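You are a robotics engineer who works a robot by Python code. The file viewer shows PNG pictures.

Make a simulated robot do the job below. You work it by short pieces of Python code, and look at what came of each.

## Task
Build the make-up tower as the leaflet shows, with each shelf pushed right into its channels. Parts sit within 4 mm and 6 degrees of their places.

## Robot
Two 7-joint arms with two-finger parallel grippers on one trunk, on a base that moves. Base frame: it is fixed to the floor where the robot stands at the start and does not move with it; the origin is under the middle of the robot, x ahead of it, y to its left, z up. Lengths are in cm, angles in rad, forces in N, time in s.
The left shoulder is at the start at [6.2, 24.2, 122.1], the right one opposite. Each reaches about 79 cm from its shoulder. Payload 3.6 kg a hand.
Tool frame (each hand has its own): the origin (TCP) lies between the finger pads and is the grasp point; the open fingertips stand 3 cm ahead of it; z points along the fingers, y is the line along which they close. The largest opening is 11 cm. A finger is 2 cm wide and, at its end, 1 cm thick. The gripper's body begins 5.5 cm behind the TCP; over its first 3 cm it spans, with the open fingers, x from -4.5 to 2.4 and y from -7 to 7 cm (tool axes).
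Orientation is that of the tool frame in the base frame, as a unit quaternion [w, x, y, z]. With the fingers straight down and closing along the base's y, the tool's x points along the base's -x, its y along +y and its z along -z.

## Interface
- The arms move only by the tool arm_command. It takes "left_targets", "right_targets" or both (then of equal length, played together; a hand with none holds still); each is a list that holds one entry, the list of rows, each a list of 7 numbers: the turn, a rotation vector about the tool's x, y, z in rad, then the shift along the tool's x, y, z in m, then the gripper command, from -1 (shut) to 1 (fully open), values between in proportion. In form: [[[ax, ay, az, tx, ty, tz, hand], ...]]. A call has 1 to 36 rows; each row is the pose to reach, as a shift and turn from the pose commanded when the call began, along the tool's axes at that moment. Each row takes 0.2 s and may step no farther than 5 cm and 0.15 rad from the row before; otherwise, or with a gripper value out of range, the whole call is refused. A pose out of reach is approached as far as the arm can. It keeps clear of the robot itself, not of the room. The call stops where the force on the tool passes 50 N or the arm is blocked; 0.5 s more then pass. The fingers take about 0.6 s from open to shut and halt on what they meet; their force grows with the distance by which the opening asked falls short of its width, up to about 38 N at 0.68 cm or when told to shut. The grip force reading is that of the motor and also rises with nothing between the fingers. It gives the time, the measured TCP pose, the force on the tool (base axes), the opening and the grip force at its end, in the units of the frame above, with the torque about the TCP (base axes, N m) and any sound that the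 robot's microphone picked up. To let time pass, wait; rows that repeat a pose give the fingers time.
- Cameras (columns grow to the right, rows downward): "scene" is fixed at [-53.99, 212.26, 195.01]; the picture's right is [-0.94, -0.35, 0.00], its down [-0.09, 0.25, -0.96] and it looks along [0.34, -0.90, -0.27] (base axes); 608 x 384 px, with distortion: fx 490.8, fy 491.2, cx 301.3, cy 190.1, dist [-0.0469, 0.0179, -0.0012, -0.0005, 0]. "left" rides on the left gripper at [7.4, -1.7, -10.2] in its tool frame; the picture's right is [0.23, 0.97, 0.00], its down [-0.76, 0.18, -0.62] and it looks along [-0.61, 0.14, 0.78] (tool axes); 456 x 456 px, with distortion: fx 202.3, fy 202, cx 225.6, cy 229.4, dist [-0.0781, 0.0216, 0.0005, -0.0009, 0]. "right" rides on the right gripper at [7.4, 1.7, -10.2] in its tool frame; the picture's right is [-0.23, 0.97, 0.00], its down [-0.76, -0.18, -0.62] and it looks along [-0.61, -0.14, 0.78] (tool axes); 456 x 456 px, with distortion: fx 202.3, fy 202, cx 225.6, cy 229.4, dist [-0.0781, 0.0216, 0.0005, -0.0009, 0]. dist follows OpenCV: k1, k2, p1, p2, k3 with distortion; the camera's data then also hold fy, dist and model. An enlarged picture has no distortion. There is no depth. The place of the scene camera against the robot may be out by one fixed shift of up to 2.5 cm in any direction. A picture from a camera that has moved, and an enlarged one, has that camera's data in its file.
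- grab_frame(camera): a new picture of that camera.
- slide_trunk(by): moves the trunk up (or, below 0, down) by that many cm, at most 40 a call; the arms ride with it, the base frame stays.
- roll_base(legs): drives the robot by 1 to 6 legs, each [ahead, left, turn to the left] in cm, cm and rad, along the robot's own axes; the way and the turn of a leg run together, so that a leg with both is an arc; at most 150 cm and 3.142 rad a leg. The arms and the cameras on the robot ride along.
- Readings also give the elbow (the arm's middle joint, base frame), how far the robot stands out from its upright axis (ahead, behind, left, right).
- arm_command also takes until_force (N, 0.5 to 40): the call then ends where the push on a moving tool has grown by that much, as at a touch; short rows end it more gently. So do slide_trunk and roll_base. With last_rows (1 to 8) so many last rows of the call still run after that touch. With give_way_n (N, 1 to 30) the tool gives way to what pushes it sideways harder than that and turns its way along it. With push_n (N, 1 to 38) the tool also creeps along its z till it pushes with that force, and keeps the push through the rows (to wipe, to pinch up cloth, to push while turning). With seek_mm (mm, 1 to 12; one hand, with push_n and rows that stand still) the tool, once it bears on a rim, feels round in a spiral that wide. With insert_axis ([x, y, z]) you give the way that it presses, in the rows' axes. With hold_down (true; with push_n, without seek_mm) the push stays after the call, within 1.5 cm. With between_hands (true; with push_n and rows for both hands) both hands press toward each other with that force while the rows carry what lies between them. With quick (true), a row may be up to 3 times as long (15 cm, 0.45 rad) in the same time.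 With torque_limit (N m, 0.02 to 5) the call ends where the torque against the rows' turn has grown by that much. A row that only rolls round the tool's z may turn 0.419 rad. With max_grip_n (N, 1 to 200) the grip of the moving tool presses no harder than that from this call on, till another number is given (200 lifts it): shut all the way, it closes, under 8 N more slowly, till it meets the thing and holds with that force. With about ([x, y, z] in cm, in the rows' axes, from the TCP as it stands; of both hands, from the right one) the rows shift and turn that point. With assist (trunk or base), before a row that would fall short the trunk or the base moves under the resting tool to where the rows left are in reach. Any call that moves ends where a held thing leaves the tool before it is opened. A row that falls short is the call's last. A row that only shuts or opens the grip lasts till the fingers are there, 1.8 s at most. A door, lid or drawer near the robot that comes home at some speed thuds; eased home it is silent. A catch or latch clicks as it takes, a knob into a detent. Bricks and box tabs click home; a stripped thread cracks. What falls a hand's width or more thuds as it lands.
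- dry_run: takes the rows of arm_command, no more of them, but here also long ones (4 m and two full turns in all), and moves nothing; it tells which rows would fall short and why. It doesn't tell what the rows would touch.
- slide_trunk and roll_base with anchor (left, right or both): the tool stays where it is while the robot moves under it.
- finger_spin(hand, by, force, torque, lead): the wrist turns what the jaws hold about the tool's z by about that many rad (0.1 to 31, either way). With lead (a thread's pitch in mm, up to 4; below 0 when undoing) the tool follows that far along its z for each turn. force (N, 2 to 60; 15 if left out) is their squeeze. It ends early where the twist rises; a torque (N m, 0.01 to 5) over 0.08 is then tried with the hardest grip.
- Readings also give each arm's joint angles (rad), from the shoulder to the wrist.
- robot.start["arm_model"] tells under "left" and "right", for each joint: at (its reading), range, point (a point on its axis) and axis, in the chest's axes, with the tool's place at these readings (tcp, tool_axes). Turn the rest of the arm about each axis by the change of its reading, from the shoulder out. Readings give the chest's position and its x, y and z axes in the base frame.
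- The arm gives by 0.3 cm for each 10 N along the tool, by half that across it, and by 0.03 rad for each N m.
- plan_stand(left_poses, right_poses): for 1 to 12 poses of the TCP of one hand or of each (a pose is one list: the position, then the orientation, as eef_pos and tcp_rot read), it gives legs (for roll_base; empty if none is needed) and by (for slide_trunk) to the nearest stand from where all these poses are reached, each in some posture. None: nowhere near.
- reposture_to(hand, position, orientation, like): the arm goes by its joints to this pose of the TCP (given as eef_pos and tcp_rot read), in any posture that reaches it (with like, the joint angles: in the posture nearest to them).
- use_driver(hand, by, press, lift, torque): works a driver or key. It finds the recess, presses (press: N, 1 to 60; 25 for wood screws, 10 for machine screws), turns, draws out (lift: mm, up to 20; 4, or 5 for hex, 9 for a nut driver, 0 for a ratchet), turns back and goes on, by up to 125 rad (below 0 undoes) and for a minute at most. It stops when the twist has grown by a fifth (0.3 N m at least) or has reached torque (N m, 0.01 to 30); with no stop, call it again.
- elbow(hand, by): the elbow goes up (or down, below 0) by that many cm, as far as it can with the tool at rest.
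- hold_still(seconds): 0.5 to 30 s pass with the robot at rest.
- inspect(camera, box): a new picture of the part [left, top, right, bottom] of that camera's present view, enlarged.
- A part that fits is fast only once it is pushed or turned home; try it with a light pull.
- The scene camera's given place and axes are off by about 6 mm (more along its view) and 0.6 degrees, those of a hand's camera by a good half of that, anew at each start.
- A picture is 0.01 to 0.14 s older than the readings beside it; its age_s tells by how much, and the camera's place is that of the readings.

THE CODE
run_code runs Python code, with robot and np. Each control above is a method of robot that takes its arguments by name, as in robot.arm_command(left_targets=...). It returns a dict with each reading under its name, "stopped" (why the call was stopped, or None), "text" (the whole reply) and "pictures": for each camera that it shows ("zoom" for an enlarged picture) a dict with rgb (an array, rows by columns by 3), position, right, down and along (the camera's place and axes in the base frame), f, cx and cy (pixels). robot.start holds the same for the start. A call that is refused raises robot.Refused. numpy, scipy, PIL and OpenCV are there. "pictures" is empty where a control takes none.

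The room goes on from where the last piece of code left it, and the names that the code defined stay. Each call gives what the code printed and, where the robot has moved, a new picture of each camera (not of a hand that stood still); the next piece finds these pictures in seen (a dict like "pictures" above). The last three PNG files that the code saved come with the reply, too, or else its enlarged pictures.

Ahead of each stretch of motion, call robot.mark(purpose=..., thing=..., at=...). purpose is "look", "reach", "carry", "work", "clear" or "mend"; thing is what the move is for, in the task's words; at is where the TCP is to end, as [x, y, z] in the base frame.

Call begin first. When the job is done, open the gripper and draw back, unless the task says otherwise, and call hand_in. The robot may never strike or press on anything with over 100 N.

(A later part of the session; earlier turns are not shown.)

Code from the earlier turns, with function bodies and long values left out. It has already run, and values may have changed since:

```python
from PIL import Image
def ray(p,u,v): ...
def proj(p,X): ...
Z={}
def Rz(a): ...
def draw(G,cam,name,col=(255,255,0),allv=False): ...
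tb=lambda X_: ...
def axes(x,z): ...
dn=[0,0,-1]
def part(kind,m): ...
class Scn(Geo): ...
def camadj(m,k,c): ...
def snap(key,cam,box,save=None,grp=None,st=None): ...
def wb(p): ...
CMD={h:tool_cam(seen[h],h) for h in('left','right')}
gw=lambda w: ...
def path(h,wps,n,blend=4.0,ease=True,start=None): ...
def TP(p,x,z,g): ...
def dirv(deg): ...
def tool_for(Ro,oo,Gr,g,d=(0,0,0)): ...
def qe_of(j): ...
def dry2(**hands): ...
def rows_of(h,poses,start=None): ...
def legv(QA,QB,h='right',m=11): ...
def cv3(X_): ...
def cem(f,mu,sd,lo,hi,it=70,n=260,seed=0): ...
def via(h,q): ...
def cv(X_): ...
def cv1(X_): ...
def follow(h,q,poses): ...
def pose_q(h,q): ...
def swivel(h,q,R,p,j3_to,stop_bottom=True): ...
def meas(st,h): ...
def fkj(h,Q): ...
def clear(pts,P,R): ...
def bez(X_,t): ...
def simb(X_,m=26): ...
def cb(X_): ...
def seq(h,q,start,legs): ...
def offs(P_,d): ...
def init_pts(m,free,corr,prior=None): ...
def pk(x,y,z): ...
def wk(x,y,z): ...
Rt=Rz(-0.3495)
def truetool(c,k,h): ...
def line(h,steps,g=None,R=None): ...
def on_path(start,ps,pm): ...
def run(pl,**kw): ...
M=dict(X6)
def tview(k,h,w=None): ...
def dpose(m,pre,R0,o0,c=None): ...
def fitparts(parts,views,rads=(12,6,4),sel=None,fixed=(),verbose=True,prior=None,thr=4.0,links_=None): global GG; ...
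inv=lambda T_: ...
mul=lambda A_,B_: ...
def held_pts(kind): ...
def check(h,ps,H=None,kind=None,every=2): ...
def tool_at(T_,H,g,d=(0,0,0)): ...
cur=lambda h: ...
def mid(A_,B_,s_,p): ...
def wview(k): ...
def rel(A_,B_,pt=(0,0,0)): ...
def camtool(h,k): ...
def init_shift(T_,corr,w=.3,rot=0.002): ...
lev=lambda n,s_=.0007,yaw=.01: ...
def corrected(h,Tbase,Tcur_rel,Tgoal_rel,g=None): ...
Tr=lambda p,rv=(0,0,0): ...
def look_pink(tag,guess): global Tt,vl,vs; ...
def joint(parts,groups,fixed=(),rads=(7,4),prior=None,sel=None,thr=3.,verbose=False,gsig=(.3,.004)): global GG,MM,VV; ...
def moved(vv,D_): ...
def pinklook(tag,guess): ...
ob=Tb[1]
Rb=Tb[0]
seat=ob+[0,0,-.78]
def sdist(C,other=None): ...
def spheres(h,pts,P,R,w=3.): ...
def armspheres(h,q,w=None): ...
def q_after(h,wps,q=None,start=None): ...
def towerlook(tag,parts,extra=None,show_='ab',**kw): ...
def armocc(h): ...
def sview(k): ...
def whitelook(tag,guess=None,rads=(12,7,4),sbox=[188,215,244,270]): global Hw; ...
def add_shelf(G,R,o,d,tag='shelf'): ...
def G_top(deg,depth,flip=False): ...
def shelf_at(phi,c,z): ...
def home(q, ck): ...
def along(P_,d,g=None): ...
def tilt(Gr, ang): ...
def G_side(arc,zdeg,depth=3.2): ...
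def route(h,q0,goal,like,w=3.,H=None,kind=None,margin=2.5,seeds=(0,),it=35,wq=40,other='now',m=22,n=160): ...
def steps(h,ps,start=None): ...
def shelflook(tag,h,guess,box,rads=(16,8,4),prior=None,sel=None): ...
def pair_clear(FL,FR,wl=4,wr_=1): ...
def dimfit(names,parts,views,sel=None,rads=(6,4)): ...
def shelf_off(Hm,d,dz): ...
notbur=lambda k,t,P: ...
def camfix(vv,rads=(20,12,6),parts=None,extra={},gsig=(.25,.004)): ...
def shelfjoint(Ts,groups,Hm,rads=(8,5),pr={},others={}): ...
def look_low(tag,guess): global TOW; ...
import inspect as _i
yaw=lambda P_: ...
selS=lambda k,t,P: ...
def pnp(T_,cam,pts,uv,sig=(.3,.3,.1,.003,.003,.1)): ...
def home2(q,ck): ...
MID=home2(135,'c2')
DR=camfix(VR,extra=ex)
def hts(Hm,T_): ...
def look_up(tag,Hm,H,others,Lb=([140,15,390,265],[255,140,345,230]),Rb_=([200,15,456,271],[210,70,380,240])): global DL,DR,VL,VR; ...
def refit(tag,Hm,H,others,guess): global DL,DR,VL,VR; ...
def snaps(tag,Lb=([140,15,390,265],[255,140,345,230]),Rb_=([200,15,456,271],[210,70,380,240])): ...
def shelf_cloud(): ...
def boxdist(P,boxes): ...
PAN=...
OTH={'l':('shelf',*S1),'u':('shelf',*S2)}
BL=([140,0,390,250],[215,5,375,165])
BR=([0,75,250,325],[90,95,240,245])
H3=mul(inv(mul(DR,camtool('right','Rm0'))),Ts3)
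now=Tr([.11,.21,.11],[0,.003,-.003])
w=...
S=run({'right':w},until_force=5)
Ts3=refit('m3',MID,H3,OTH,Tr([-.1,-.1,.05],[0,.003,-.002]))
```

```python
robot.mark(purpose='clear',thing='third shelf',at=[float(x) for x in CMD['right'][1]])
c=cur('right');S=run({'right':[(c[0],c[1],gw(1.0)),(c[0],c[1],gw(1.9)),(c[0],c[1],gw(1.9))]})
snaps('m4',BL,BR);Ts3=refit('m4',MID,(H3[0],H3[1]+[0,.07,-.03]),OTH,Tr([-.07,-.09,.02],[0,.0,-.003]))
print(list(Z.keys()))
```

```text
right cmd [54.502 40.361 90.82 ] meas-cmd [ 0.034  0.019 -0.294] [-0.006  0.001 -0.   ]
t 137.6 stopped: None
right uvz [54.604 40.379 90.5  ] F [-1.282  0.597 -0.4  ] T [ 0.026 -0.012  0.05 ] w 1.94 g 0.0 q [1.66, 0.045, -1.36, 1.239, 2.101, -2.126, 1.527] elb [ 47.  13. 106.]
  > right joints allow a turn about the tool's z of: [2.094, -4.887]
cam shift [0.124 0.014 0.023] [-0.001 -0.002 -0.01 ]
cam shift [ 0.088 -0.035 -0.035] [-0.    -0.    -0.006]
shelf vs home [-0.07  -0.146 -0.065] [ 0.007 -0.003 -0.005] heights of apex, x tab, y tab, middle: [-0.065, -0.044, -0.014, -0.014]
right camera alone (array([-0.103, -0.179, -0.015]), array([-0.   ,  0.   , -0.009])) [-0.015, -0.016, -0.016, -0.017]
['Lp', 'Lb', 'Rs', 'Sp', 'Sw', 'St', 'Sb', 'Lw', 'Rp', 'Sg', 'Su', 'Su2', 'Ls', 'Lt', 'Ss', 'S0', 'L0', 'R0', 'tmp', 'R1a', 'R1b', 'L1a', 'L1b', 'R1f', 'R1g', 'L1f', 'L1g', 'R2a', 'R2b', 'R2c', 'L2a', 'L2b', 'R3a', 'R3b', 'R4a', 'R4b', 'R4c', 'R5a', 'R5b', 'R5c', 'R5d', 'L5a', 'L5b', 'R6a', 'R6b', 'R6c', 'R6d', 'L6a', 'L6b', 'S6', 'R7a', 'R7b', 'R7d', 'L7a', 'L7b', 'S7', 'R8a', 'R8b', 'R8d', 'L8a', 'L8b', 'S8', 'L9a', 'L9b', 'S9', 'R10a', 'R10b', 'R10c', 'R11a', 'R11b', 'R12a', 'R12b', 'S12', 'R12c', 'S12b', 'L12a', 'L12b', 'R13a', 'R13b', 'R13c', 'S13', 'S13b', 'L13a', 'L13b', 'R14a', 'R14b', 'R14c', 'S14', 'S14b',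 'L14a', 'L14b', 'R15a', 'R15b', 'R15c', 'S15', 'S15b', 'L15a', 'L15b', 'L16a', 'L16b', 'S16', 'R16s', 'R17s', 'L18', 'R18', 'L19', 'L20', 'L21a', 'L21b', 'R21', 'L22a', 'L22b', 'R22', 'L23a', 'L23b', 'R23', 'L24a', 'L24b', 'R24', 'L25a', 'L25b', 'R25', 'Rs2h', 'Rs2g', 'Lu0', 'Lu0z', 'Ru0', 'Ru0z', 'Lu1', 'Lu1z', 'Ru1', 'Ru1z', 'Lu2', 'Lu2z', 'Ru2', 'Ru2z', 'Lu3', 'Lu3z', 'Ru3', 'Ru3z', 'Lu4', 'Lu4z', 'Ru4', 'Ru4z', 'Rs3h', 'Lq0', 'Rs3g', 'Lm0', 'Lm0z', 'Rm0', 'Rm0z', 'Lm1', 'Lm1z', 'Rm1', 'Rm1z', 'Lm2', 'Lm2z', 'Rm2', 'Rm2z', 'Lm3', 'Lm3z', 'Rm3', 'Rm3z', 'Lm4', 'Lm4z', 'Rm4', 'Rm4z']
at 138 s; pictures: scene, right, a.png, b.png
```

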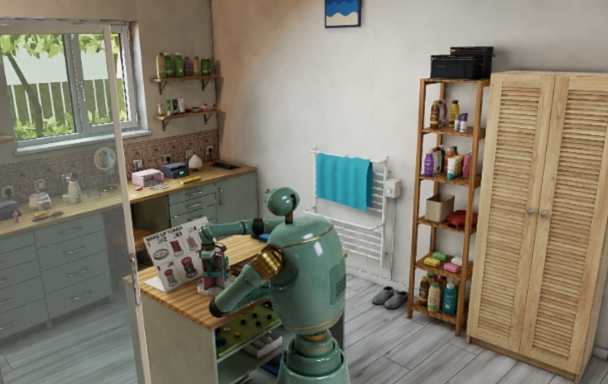

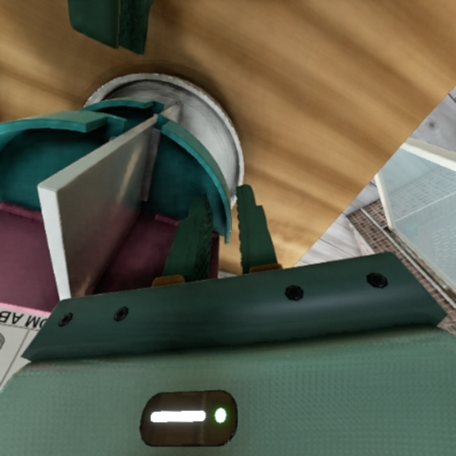

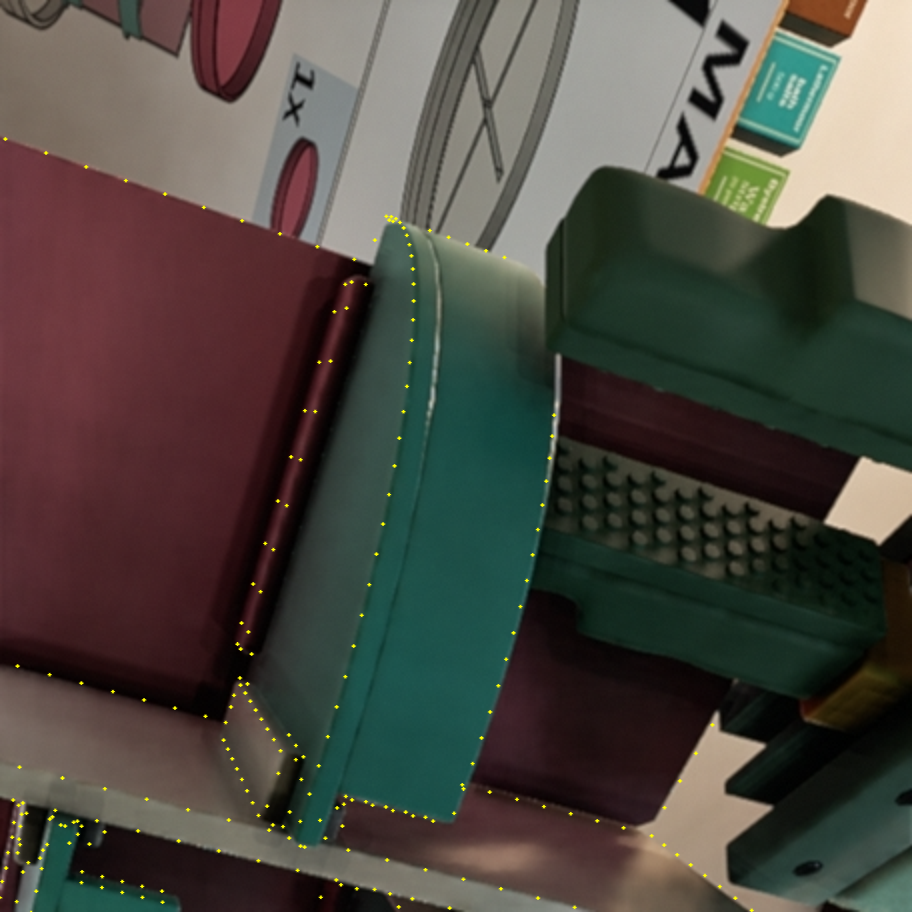

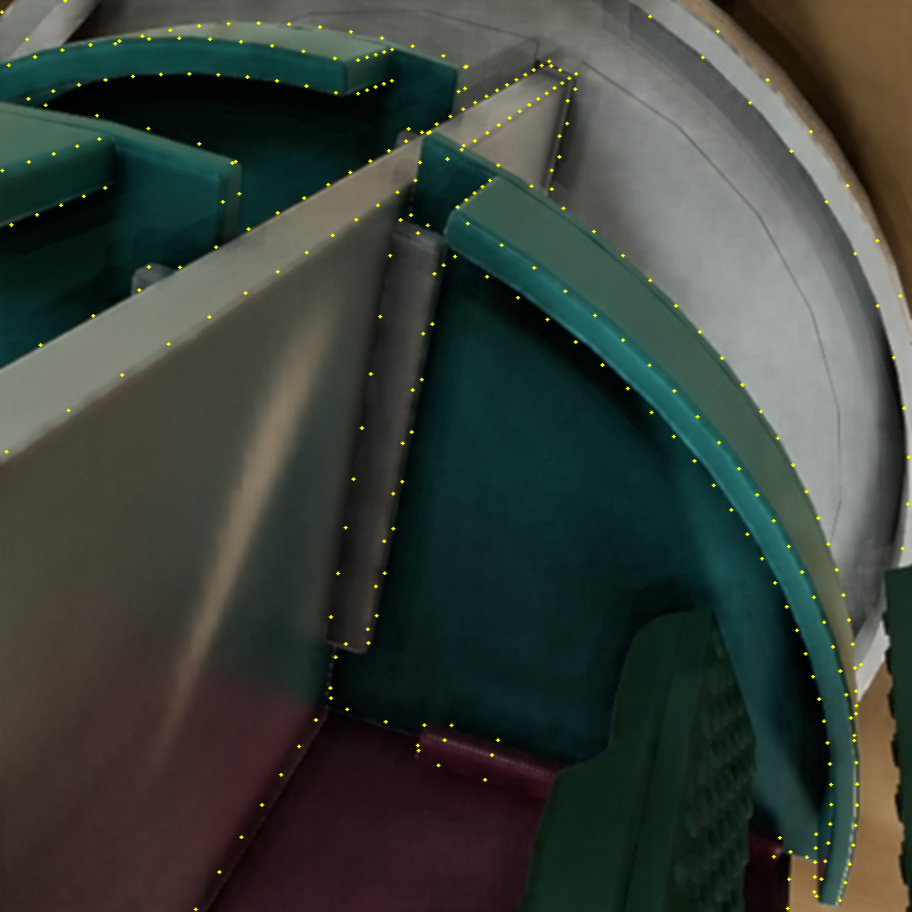

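```python
S3=mul(MID,Tr([-.07,-.12,0]))
ks=[k for k in Z if 'rgb' in Z[k]]
ctr=np.array([[M['tx'],M['ty'],78.]])
out=[]
for k in ks:
    c=Z[k];d=(ctr[0]-c['position'])@np.array(c['along'])
    if d>1:
        u,v_=proj(c,ctr)[0];h_,w_=c['rgb'].shape[:2]
        if 0<u<w_ and 0<v_<h_: out.append((k,round(c['f']/d,1),int(u),int(v_),tb(np.array(c['position'])).round(0).tolist()))
print(out)
z_=robot.inspect(camera='scene',box=[140,215,224,295])['pictures']['zoom']['rgb'];Image.fromarray(z_).save('a.png')
```

```text
[('Sw', np.float64(36.2), 667, 686, [-123.0, 181.0, 195.0]), ('St', np.float64(36.1), 728, 322, [-123.0, 181.0, 195.0]), ('Lw', np.float64(42.5), 749, 120, [31.0, 13.0, 120.0]), ('Rp', np.float64(29.0), 577, 362, [34.0, -44.0, 117.0]), ('Lt', np.float64(35.8), 473, 483, [31.0, 13.0, 120.0]), ('Ss', np.float64(55.2), 1099, 135, [-123.0, 181.0, 195.0]), ('S0', np.float64(1.8), 290, 270, [-123.0, 181.0, 195.0]), ('L0', np.float64(6.1), 95, 84, [31.0, 13.0, 120.0]), ('R0', np.float64(5.2), 404, 168, [34.0, -44.0, 117.0]), ('R1b', np.float64(31.7), 300, 448, [31.0, -23.0, 105.0]), ('R1f', np.float64(60.4), 563, 315, [31.0, -23.0, 105.0])]
at 138 s; pictures: a.png
```

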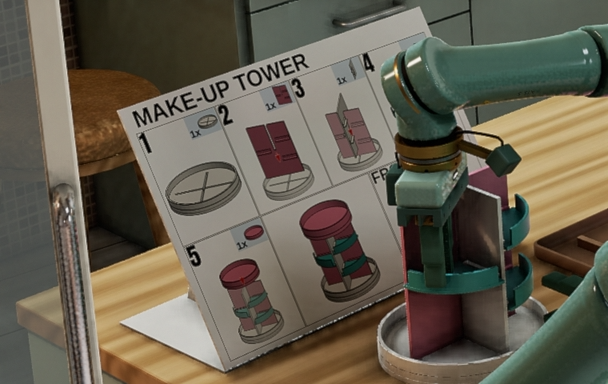

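```python
Image.fromarray(Z['R1f']['rgb']).save('a.png');Image.fromarray(Z['Lt']['rgb']).save('b.png')
z_=robot.inspect(camera='scene',box=[158,255,204,290])['pictures']['zoom']['rgb'];Image.fromarray(z_).resize((z_.shape[1]*2,z_.shape[0]*2),Image.LANCZOS).save('c.png')
```

```text
at 138 s; pictures: a.png, b.png, c.png
```

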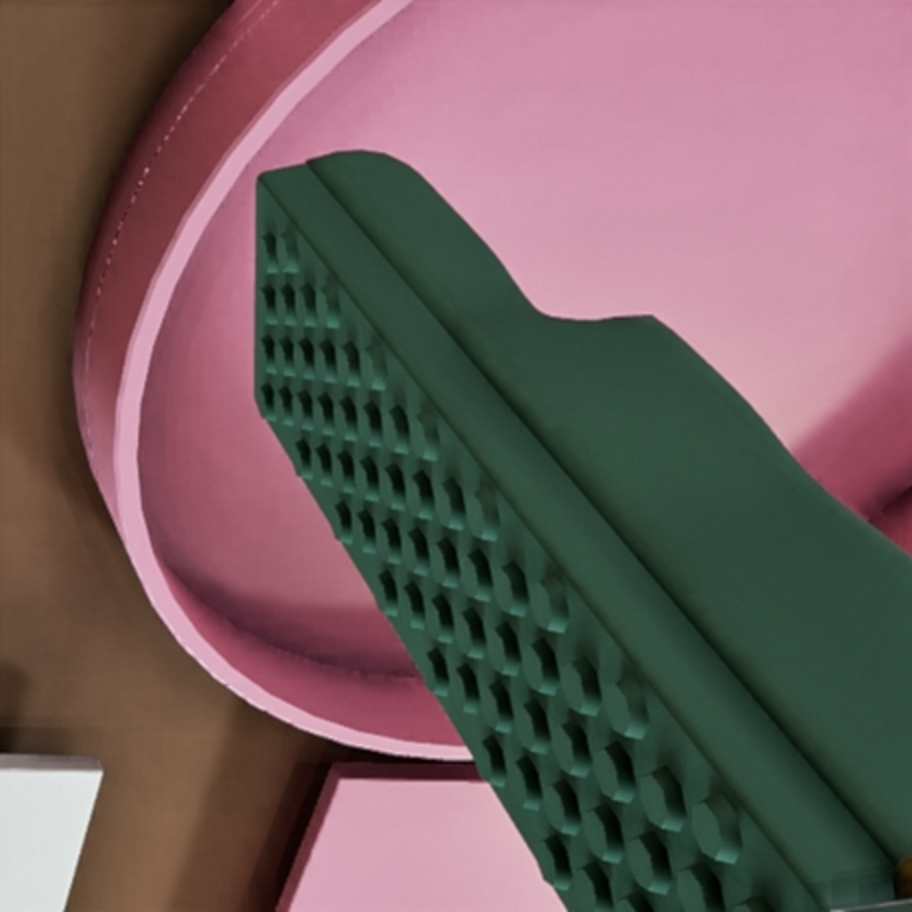

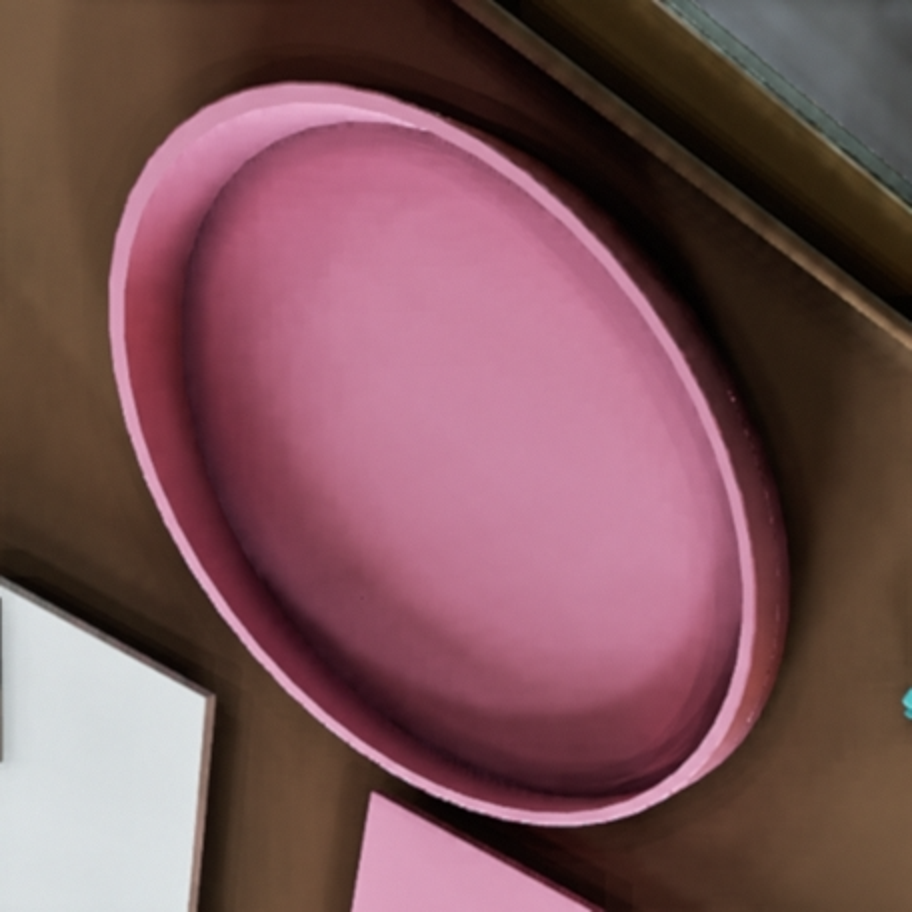

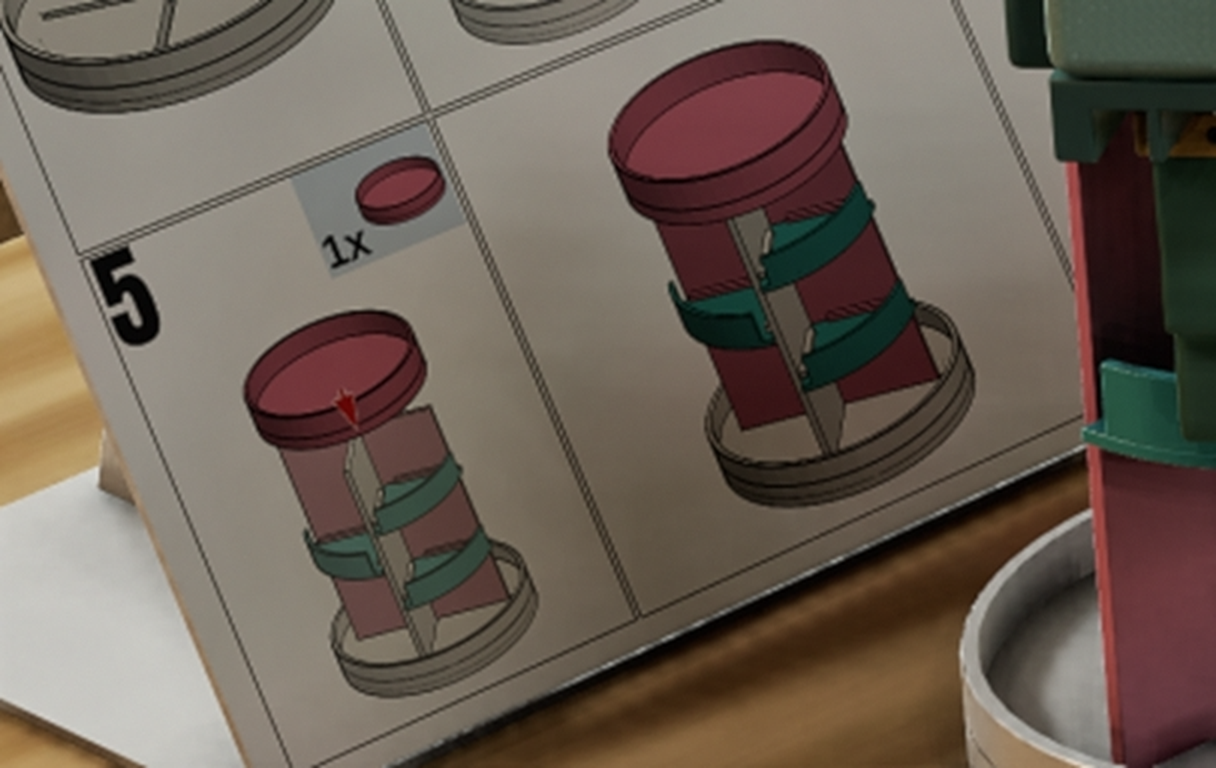

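```python
cL=camadj(M,'L',Z['Lt'])
for uv in([185,300],[215,505],[300,623],[450,750],[250,145]):
    d=ray(cL,*uv);d=d[1] if isinstance(d,tuple) else d
    p=np.array(cL['position']);c2=np.array([M['tx'],M['ty']]);Rin=M['tR']-M['tt']
    a=d[:2]@d[:2];b=2*d[:2]@(p[:2]-c2);cc=(p[:2]-c2)@(p[:2]-c2)-Rin**2;t_=(-b+np.sqrt(max(b*b-4*a*cc,0)))/2/a;print(round(M['tz']-(p+t_*d)[2],2),end=' ')
TT=(Rt.copy(),np.array([M['tx'],M['ty'],M['tz']]))
Gt=(axes(dirv(180),dn),np.array([0,-(M['tR']-M['tt']/2),3-1.55]))
pickT=tool_for(*TT,Gt,gw(2.4));hovT=offs(pickT,[0,0,2.8])
c=cur('right');w=[offs(c,[-.1,.1,3.5]),(c[0],wb([50.5,40.3,100]),gw(2.0)),TP([47.5,28,101],dirv(212),dn,gw(2.2)),offs(pickT,[0,2.5,7.5]),hovT]
ps,L_=path('right',w,27,blend=3);print(L_,steps('right',ps));Fq=check('right',ps,every=3)
for p_ in ps[:9]:
    P_=np.array([[x,y,z] for x in(-1,1) for y in(-2,2) for z in(3,0)]+[[x,y,-2] for x in(-1.2,1.2) for y in(-3,3)])@p_[0].T+p_[1];print(tb(p_[1]).round(1),round(boxdist(P_,PAN),1),end=' | ')
PLT=(Rb@Rz(np.pi/2),np.r_[ob[:2],98.7])
seq('right',Fq[-1,:7],hovT[:2],[('pick',[pickT]),('carry',[offs(pickT,[0,0,5]),offs(tool_for(*PLT,Gt,-1),[-5,-18,3]),offs(tool_for(*PLT,Gt,-1),[0,0,3])])])
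dry2(right=ps)
```

```text
2.1 1.75 2.33 2.63 1.51 69.54725812321797 (np.float64(0.04), np.float64(2.91))
 0 tcp [54.5 40.4 91.5] q [ 1.67  0.05 -1.35  1.24  2.12 -2.13  1.53] e 0.000 elb [ 47.  13. 107.] wr [ 55.  40. 111.]
 3 tcp [52.4 40.4 97.3] q [ 1.81  0.06 -1.37  1.31  2.3  -2.2   1.66] e 0.000 elb [ 48.  12. 111.] wr [ 52.  40. 116.]
 6 tcp [ 49.2  35.  100.4] q [ 1.9   0.24 -1.39  1.62  2.45 -2.2   1.83] e 0.000 elb [ 48.   7. 114.] wr [ 49.  35. 119.]
 9 tcp [ 47.4  26.6 100.4] q [ 1.92  0.51 -1.4   1.93  2.51 -2.17  1.92] e 0.000 elb [ 48.  -2. 114.] wr [ 47.  27. 119.]
12 tcp [46.7 18.3 97.9] q [ 1.86  0.8  -1.39  2.16  2.47 -2.14  1.95] e 0.000 elb [ 46. -10. 112.] wr [ 47.  18. 117.]
15 tcp [46.  10.  95.2] q [ 1.76  1.1  -1.36  2.31  2.4  -2.11  1.89] e 0.000 elb [ 40. -18. 110.] wr [ 46.  10. 114.]
18 tcp [45.4  1.7 92.5] q [ 1.63  1.42 -1.33  2.37  2.27 -2.01  1.69] e 0.000 elb [ 32. -24. 109.] wr [ 45.   2. 112.]
21 tcp [44.7 -6.6 89.9] q [ 1.55  1.7  -1.38  2.33  2.12 -1.81  1.39] e 0.000 elb [ 24. -27. 111.] wr [ 45.  -7. 109.]
24 tcp [ 44.3 -12.5  85.6] q [ 1.51  1.82 -1.53  2.23  1.95 -1.59  1.14] e 0.000 elb [ 21. -28. 112.] wr [ 44. -13. 105.]
26 tcp [ 44.3 -13.5  83.7] q [ 1.5   1.82 -1.59  2.19  1.89 -1.51  1.08] e 0.000 elb [ 21. -28. 111.] wr [ 44. -14. 103.]
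[54.5 40.4 91.5] 1.1 | [54.4 40.4 93. ] 1.2 | [53.7 40.4 94.9] 2.2 | [52.4 40.4 97.3] 3.5 | [50.9 39.7 99.2] 2.8 | [ 49.9  37.8 100.2] 2.0 | [ 49.2  35.  100.4] 1.7 | [ 48.5  32.2 100.7] 3.6 | [ 47.9  29.4 100.8] 5.0 | pick       [ 1.48  1.79 -1.66  2.16  1.79 -1.41  1.06] maxerr 0.0 |q|max [1.5 1.8 1.7 2.2 1.9 1.5 1.1] maxstep 0.04 elb [ 22. -28. 111.] min z 111.0
carry      [ 1.92  0.43 -1.35  1.46  2.52 -2.35  2.17] maxerr 0.0 |q|max [1.9 1.8 1.6 2.2 2.6 2.4 2.2] maxstep 0.1 elb [ 48.   1. 114.] min z 110.0
every row is in reach
at 138 s; pictures: scene
```

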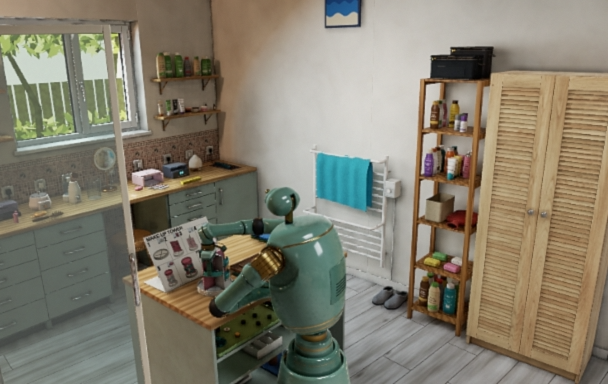

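```python
w=[offs(c,[-.1,.1,3.8]),(c[0],wb([49.8,40.3,101]),gw(2.0)),TP([47,28,101.5],dirv(212),dn,gw(2.2)),offs(pickT,[0,2.5,7.5]),hovT]
ps,L_=path('right',w,27,blend=3);print(steps('right',ps))
robot.mark(purpose='reach',thing='top tray',at=[float(x) for x in hovT[1]])
S=run({'right':ps})
r=robot.grab_frame(camera='right');Image.fromarray(r['pictures']['right']['rgb']).resize((912,912),Image.LANCZOS).save('b.png')
snap('Lq1','left',[140,0,390,250],'c.png')
```

```text
(np.float64(0.04), np.float64(2.97))
right cmd [ 44.315 -13.532  83.751] meas-cmd [-0.014  0.012 -0.094] [-0.005 -0.003  0.007]
t 143.4 stopped: None
right uvz [ 44.227 -13.502  83.65 ] F [-0.538  0.017 -0.5  ] T [-0.009 -0.003 -0.01 ] w 2.37 g 0.0 q [1.517, 1.819, -1.609, 2.197, 1.874, -1.517, 1.084] elb [ 21. -28. 111.]
  > right joints allow a turn about the tool's z of: [1.92, -4.014]
at 143 s; pictures: scene, right, b.png, c.png
```

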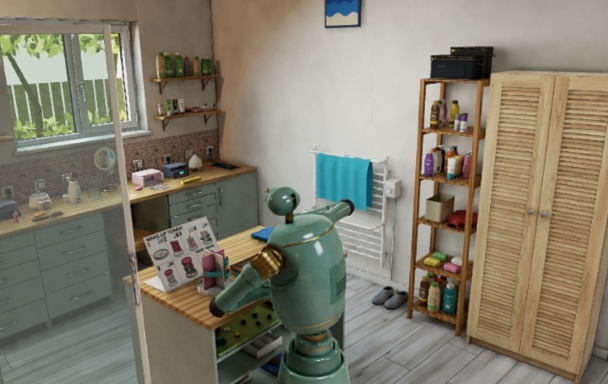

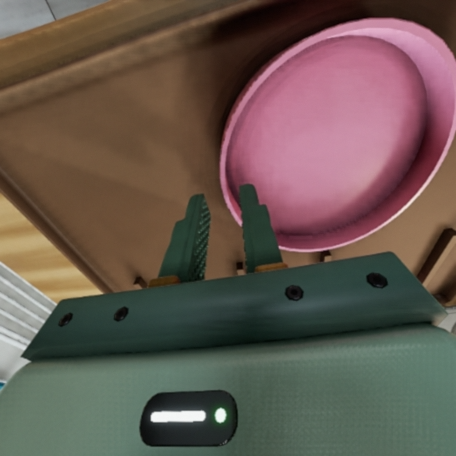

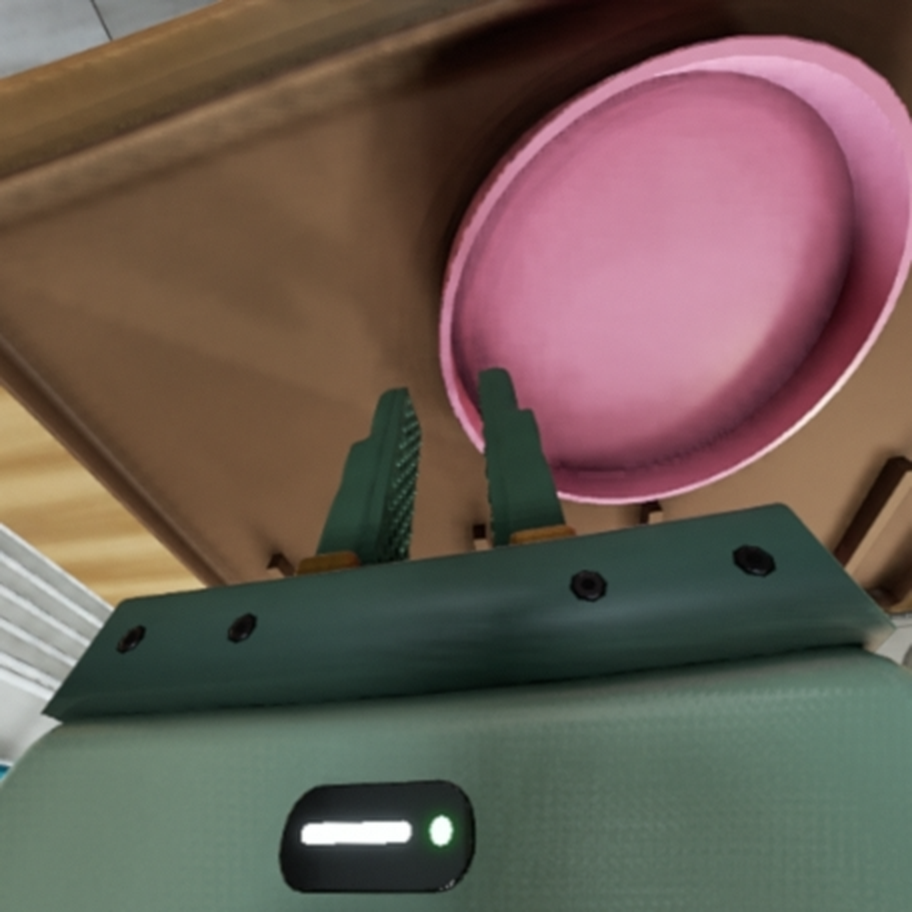

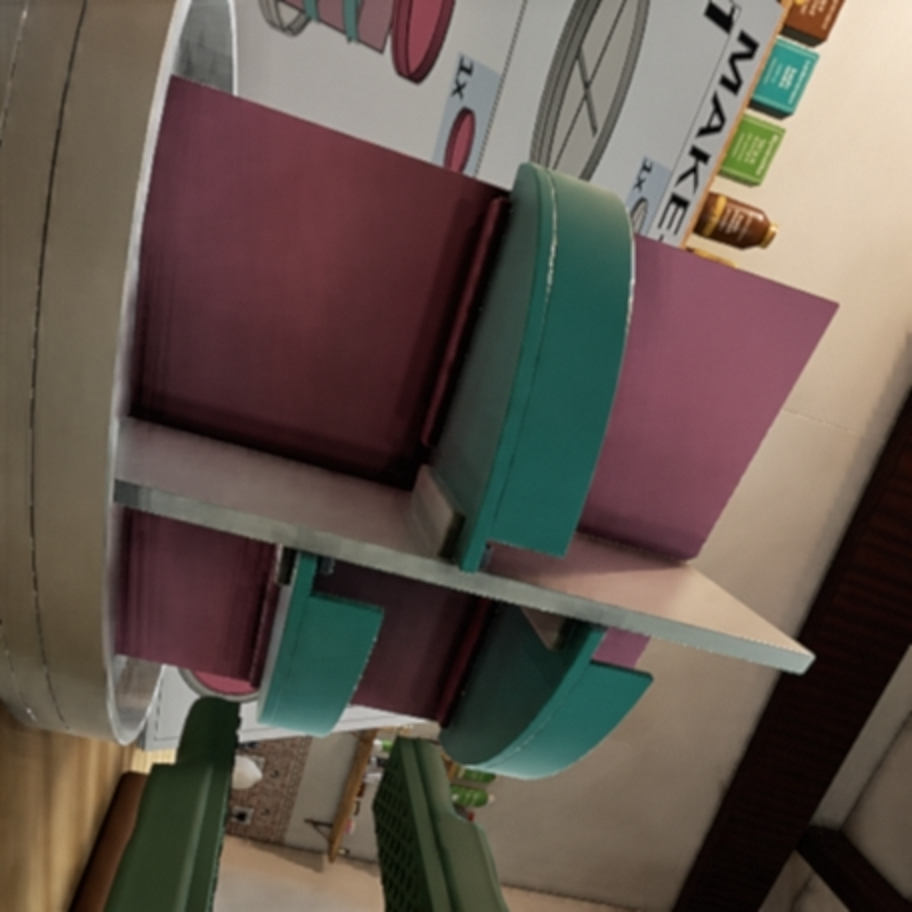

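```python
import re
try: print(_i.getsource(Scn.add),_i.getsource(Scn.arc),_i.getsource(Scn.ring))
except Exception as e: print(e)
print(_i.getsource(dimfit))
snap('Rt0','right',[200,5,456,261]);v={'Rt0':wview('Rt0')};Tt=camtool('right','Rt0')
TT1=fitparts({'t':('top',*TT)},v,rads=(14,7,4),prior={**lev('t',.002,.0001),'tz':(0,.1)})['t'];draw(GG,v['Rt0'],'a.png')
print('tool in tray',rel(TT1,Tt)[0],'wanted',Gt[1],'shift',rel(TT,TT1))
```

```text
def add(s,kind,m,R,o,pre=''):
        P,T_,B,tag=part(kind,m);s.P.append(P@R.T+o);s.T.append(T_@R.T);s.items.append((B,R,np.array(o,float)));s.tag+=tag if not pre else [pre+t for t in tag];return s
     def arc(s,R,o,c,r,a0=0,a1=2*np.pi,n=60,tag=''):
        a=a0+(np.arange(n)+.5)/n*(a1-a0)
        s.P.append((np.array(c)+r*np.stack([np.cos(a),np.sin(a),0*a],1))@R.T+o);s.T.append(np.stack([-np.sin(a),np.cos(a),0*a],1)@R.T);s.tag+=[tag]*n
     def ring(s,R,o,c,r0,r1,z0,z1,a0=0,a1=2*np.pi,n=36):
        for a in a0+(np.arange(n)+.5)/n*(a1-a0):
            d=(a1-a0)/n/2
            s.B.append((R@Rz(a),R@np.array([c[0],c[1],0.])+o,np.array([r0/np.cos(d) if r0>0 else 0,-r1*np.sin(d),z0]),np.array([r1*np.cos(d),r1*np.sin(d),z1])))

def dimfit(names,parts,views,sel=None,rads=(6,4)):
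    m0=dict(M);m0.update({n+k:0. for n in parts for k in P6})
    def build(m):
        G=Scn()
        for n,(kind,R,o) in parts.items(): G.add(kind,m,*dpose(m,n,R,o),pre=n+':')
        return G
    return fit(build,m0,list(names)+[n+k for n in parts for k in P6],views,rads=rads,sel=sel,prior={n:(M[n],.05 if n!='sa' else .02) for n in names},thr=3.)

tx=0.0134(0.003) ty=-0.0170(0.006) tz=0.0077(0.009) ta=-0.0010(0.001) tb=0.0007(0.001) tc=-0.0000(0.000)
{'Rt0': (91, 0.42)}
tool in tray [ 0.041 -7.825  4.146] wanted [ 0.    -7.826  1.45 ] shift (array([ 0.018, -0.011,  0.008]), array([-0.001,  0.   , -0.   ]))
at 143 s; pictures: a.png
```

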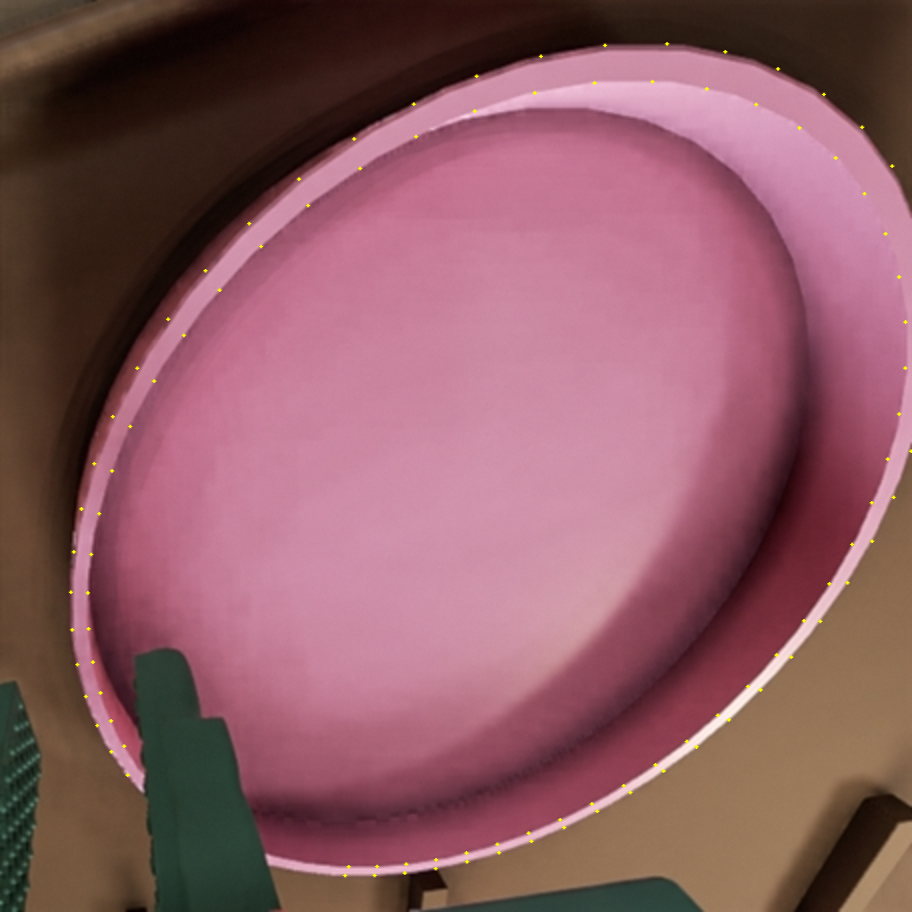

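```python
cL=v['Rt0']
for uv in([660,124],[750,188],[806,320],[785,500],[610,732],[400,819]):
    d=ray(cL,*uv);d=d[1] if isinstance(d,tuple) else d
    p=np.array(cL['position']);c2=TT1[1][:2];Rin=M['tR']-M['tt']
    a=d[:2]@d[:2];b=2*d[:2]@(p[:2]-c2);cc=(p[:2]-c2)@(p[:2]-c2)-Rin**2;t_=(-b+np.sqrt(max(b*b-4*a*cc,0)))/2/a;print(round(TT1[1][2]-(p+t_*d)[2],2),end=' ')
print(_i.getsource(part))
```

```text
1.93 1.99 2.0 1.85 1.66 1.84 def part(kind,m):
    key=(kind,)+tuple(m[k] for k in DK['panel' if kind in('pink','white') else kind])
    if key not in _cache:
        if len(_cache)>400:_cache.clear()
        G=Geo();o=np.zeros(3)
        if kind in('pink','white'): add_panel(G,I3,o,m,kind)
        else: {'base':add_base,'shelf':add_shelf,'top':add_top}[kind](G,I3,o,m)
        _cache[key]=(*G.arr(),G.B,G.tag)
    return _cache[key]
at 143 s; pictures: none, as the robot has not moved
```

```python
d_=TT1[0]@(Gt[1]-rel(TT1,Tt)[0]);print(tb(d_))
gp=(CMD['right'][0],CMD['right'][1]+d_*[0,0,1],gw(2.4))
ps,_=path('right',[gp],4)
ps+= [(gp[0],gp[1],gw(1.2)),(gp[0],gp[1],-1),(gp[0],gp[1],-1)]
robot.mark(purpose='reach',thing='top tray',at=[float(x) for x in gp[1]])
S=run({'right':ps})
snap('Rt1','right',[190,0,456,266]);v={'Rt1':wview('Rt1')};Tt=camtool('right','Rt1')
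TT2=fitparts({'t':('top',*TT1)},v,rads=(14,7,4),prior={**lev('t',.01,.0001),'tz':(0,.1)})['t'];draw(GG,v['Rt1'],'a.png')
print('tool in tray',rel(TT2,Tt),'shift',rel(TT1,TT2));HT=mul(inv(Tt),TT2)
```

```text
[-0.042 -0.003 -2.696]
right cmd [ 44.315 -13.532  81.055] meas-cmd [ 0.114  0.025 -0.007] [-0.002 -0.002  0.006]
t 145.7 stopped: None
right uvz [ 44.398 -13.503  81.07 ] F [-0.641  0.299  1.   ] T [ 0.112 -0.161  0.06 ] w 0.25 g 38.5 q [1.478, 1.784, -1.663, 2.164, 1.791, -1.415, 1.063] elb [ 22. -28. 111.]
  > right joints allow a turn about the tool's z of: [1.92, -4.014]
tx=-0.0124(0.004) ty=0.0264(0.013) tz=-0.0051(0.028) ta=-0.0018(0.005) tb=-0.0170(0.003) tc=0.0000(0.000)
{'Rt1': (35, 0.88)}
tool in tray (array([ 0.172, -7.81 ,  1.542]), array([ 0.009, -3.127,  0.008])) shift (array([-0.021,  0.021, -0.005]), array([ 0.004, -0.017, -0.   ]))
at 146 s; pictures: scene, right, a.png
```

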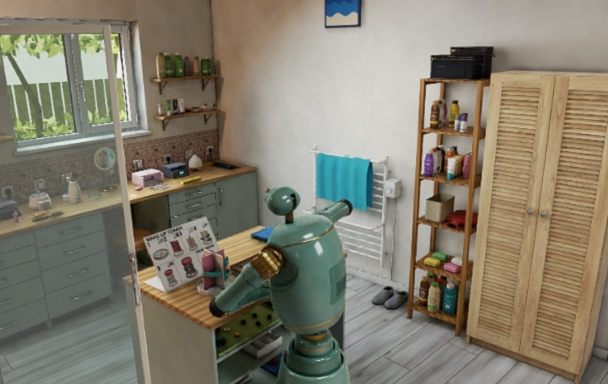

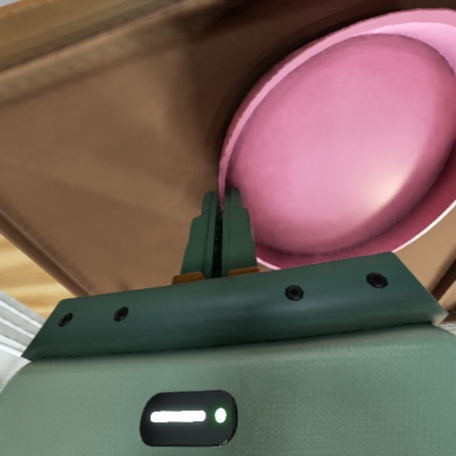

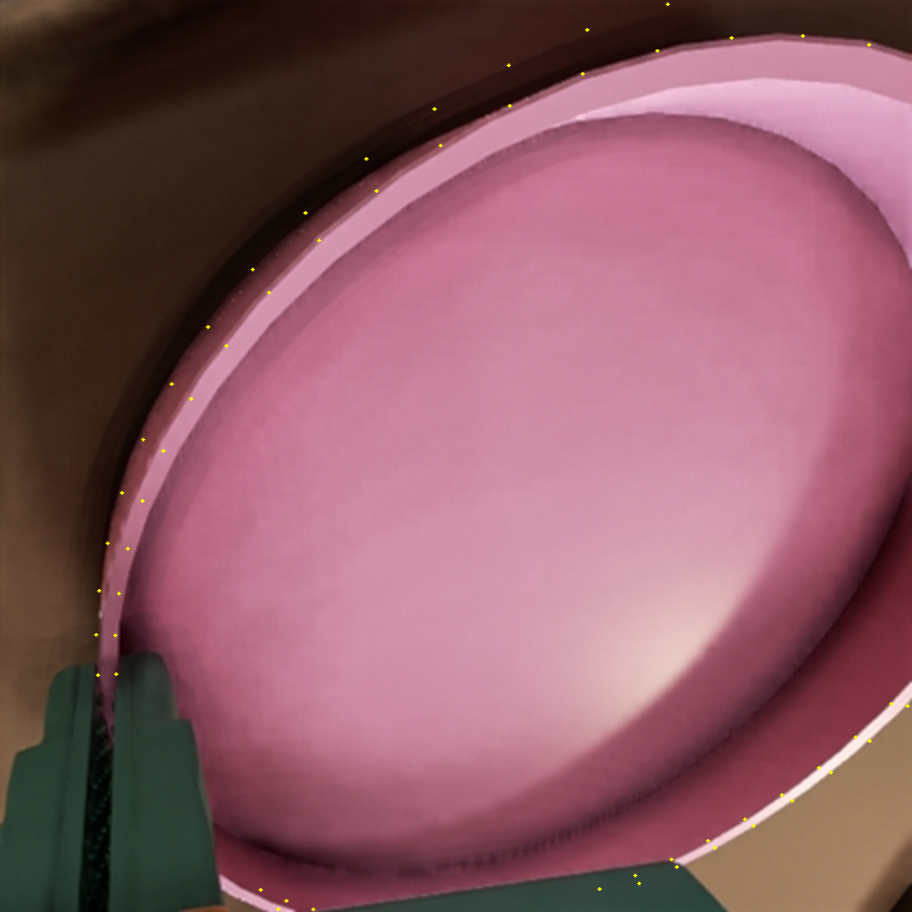

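```python
for a in(-.03,-.06,-.09):
    piv=Tt[1];R_=Rz(a);T0=(R_@TT1[0],piv+R_@(TT1[1]-piv))
    TT2=fitparts({'t':('top',*T0)},v,rads=(14,7,4),prior={**lev('t',.005,.0001),'tz':(0,.07)})['t']
    print('shift',rel(TT1,TT2),'centre in tool',rel(Tt,TT2)[0])
    if a==-.06: draw(GG,v['Rt1'],'a.png');TTg=TT2
```

```text
tx=0.0981(0.003) ty=-0.0528(0.010) tz=-0.0260(0.021) ta=0.0009(0.003) tb=-0.0010(0.002) tc=-0.0000(0.000)
{'Rt1': (49, 0.45)}
shift (array([ 0.344, -0.016, -0.026]), array([ 0.001, -0.001, -0.03 ])) centre in tool [-0.261  7.78   1.526]
tx=-0.0653(0.004) ty=-0.0135(0.009) tz=-0.0141(0.018) ta=0.0039(0.003) tb=0.0046(0.002) tc=-0.0000(0.000)
{'Rt1': (41, 0.56)}
shift (array([ 0.411, -0.041, -0.014]), array([ 0.002,  0.006, -0.06 ])) centre in tool [-0.327  7.754  1.514]
tx=0.0274(0.007) ty=0.0060(0.020) tz=0.0415(0.035) ta=0.0006(0.005) tb=0.0008(0.003) tc=-0.0000(0.000)
{'Rt1': (23, 1.1)}
shift (array([ 0.725, -0.005,  0.042]), array([ 0.   ,  0.001, -0.09 ])) centre in tool [-0.641  7.788  1.459]
at 146 s; pictures: a.png
```

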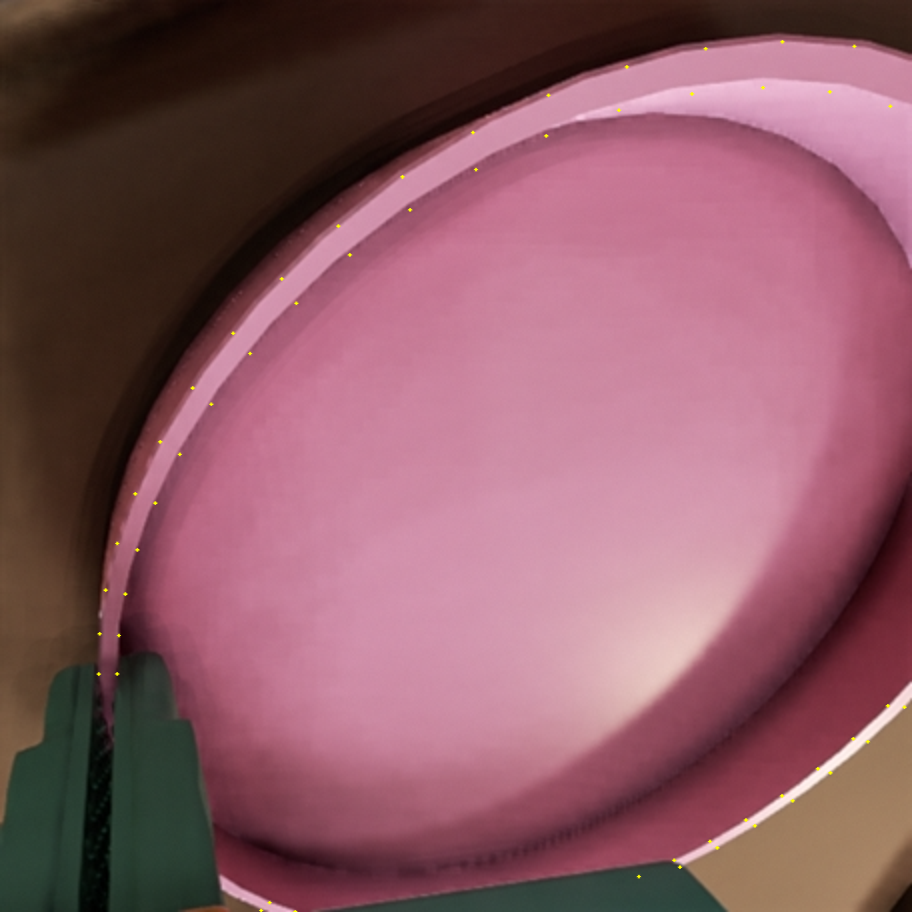

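```python
R_=Rz(-.044);HT=mul(inv(Tt),(R_@Rt,TT1[1]+TT1[0]@[.345,-.016,-.01]))
ZT=seat[2]+M['H'];print(ZT)
def top_at(dz,yawd=0,d=(0,0)): return (Rb@Rz(np.pi/2-.006+yawd),np.r_[ob[:2],ZT+2.97+dz]+wb([d[0],d[1],0]))
goal=tool_at(top_at(2.2),HT,-1);print(tb(goal[1]),yaw(goal))
c=cur('right');w=[offs(c,[0,0,3.5]),offs(c,[2,5,11]),offs(goal,[-6.5,-21,.6]),offs(goal,[-2,-6,.6]),goal]
ps,L_=path('right',w,23,blend=4.5);print(L_,steps('right',ps));Fq=check('right',ps,HT,'top',every=3);dry2(right=ps)
robot.mark(purpose='carry',thing='top tray onto the tower',at=[float(x) for x in goal[1]])
assert Fq[:,7].max()<.01
S=run({'right':ps})
r=robot.grab_frame(camera='right');Image.fromarray(r['pictures']['right']['rgb']).resize((912,912),Image.LANCZOS).save('b.png')
snap('Lt2','left',[226,20,456,250],'c.png')
```

```text
95.68020116443859
[ 58.662  26.71  102.376] -177.39666178444287
53.6272551216462 (np.float64(0.006), np.float64(2.64))
 0 tcp [ 44.3 -13.5  81.8] q [ 1.49  1.8  -1.64  2.17  1.82 -1.44  1.07] e 0.000 elb [ 21. -28. 111.] wr [ 44. -14. 101.] obj [ 36.6 -13.7  77.2] [52.6  2.2 80.3]
 3 tcp [ 45.1 -11.6  87.4] q [ 1.53  1.79 -1.47  2.23  2.02 -1.68  1.2 ] e 0.000 elb [ 21. -27. 111.] wr [ 45. -12. 106.] obj [ 37.4 -11.8  82.9] [53.4  4.2 85.9]
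 6 tcp [47.  -6.8 93.3] q [ 1.58  1.64 -1.28  2.24  2.28 -1.98  1.5 ] e 0.000 elb [ 26. -27. 111.] wr [ 47.  -7. 112.] obj [39.3 -7.  88.7] [55.2  9.  91.8]
 9 tcp [49.5 -0.9 97.9] q [ 1.68  1.39 -1.19  2.18  2.51 -2.25  1.83] e 0.000 elb [ 33. -24. 110.] wr [ 49.  -1. 117.] obj [41.5 -1.1 93.4] [57.5 14.9 96.4]
12 tcp [ 51.9   5.3 102. ] q [ 1.84  1.14 -1.24  2.05  2.68 -2.41  2.07] e 0.000 elb [ 39. -19. 112.] wr [ 52.   5. 121.] obj [43.8  5.1 97.5] [ 59.8  21.1 100.5]
15 tcp [ 54.2  12.5 103. ] q [ 1.89  0.89 -1.29  1.9   2.66 -2.41  2.17] e 0.000 elb [ 44. -13. 113.] wr [ 54.  13. 122.] obj [46.1 12.3 98.4] [ 62.1  28.3 101.5]
18 tcp [ 56.5  20.1 102.9] q [ 1.88  0.64 -1.3   1.7   2.58 -2.4   2.19] e 0.000 elb [ 47.  -6. 113.] wr [ 56.  20. 122.] obj [48.4 19.9 98.4] [ 64.4  35.9 101.4]
21 tcp [ 58.4  26.1 102.4] q [ 1.87  0.44 -1.3   1.49  2.51 -2.39  2.17] e 0.000 elb [ 49.   0. 113.] wr [ 58.  26. 121.] obj [50.4 25.8 97.9] [ 66.4  41.8 100.9]
22 tcp [ 58.7  26.7 102.4] q [ 1.87  0.42 -1.3   1.46  2.5  -2.39  2.16] e 0.000 elb [ 49.   1. 113.] wr [ 59.  27. 121.] obj [50.6 26.5 97.8] [ 66.6  42.5 100.9]
every row is in reach
right cmd [ 58.662  26.71  102.376] meas-cmd [-0.086  0.189 -0.293] [-0.006 -0.006  0.005]
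t 150.8 stopped: None
right uvz [ 58.496  26.897 102.09 ] F [ 0.154  0.162 -0.6  ] T [-0.109 -0.05  -0.01 ] w 0.27 g 37.6 q [1.895, 0.422, -1.34, 1.471, 2.492, -2.349, 2.138] elb [ 49.   1. 114.]
  > right joints allow a turn about the tool's z of: [1.571, -5.411]
at 151 s; pictures: scene, right, b.png, c.png
```

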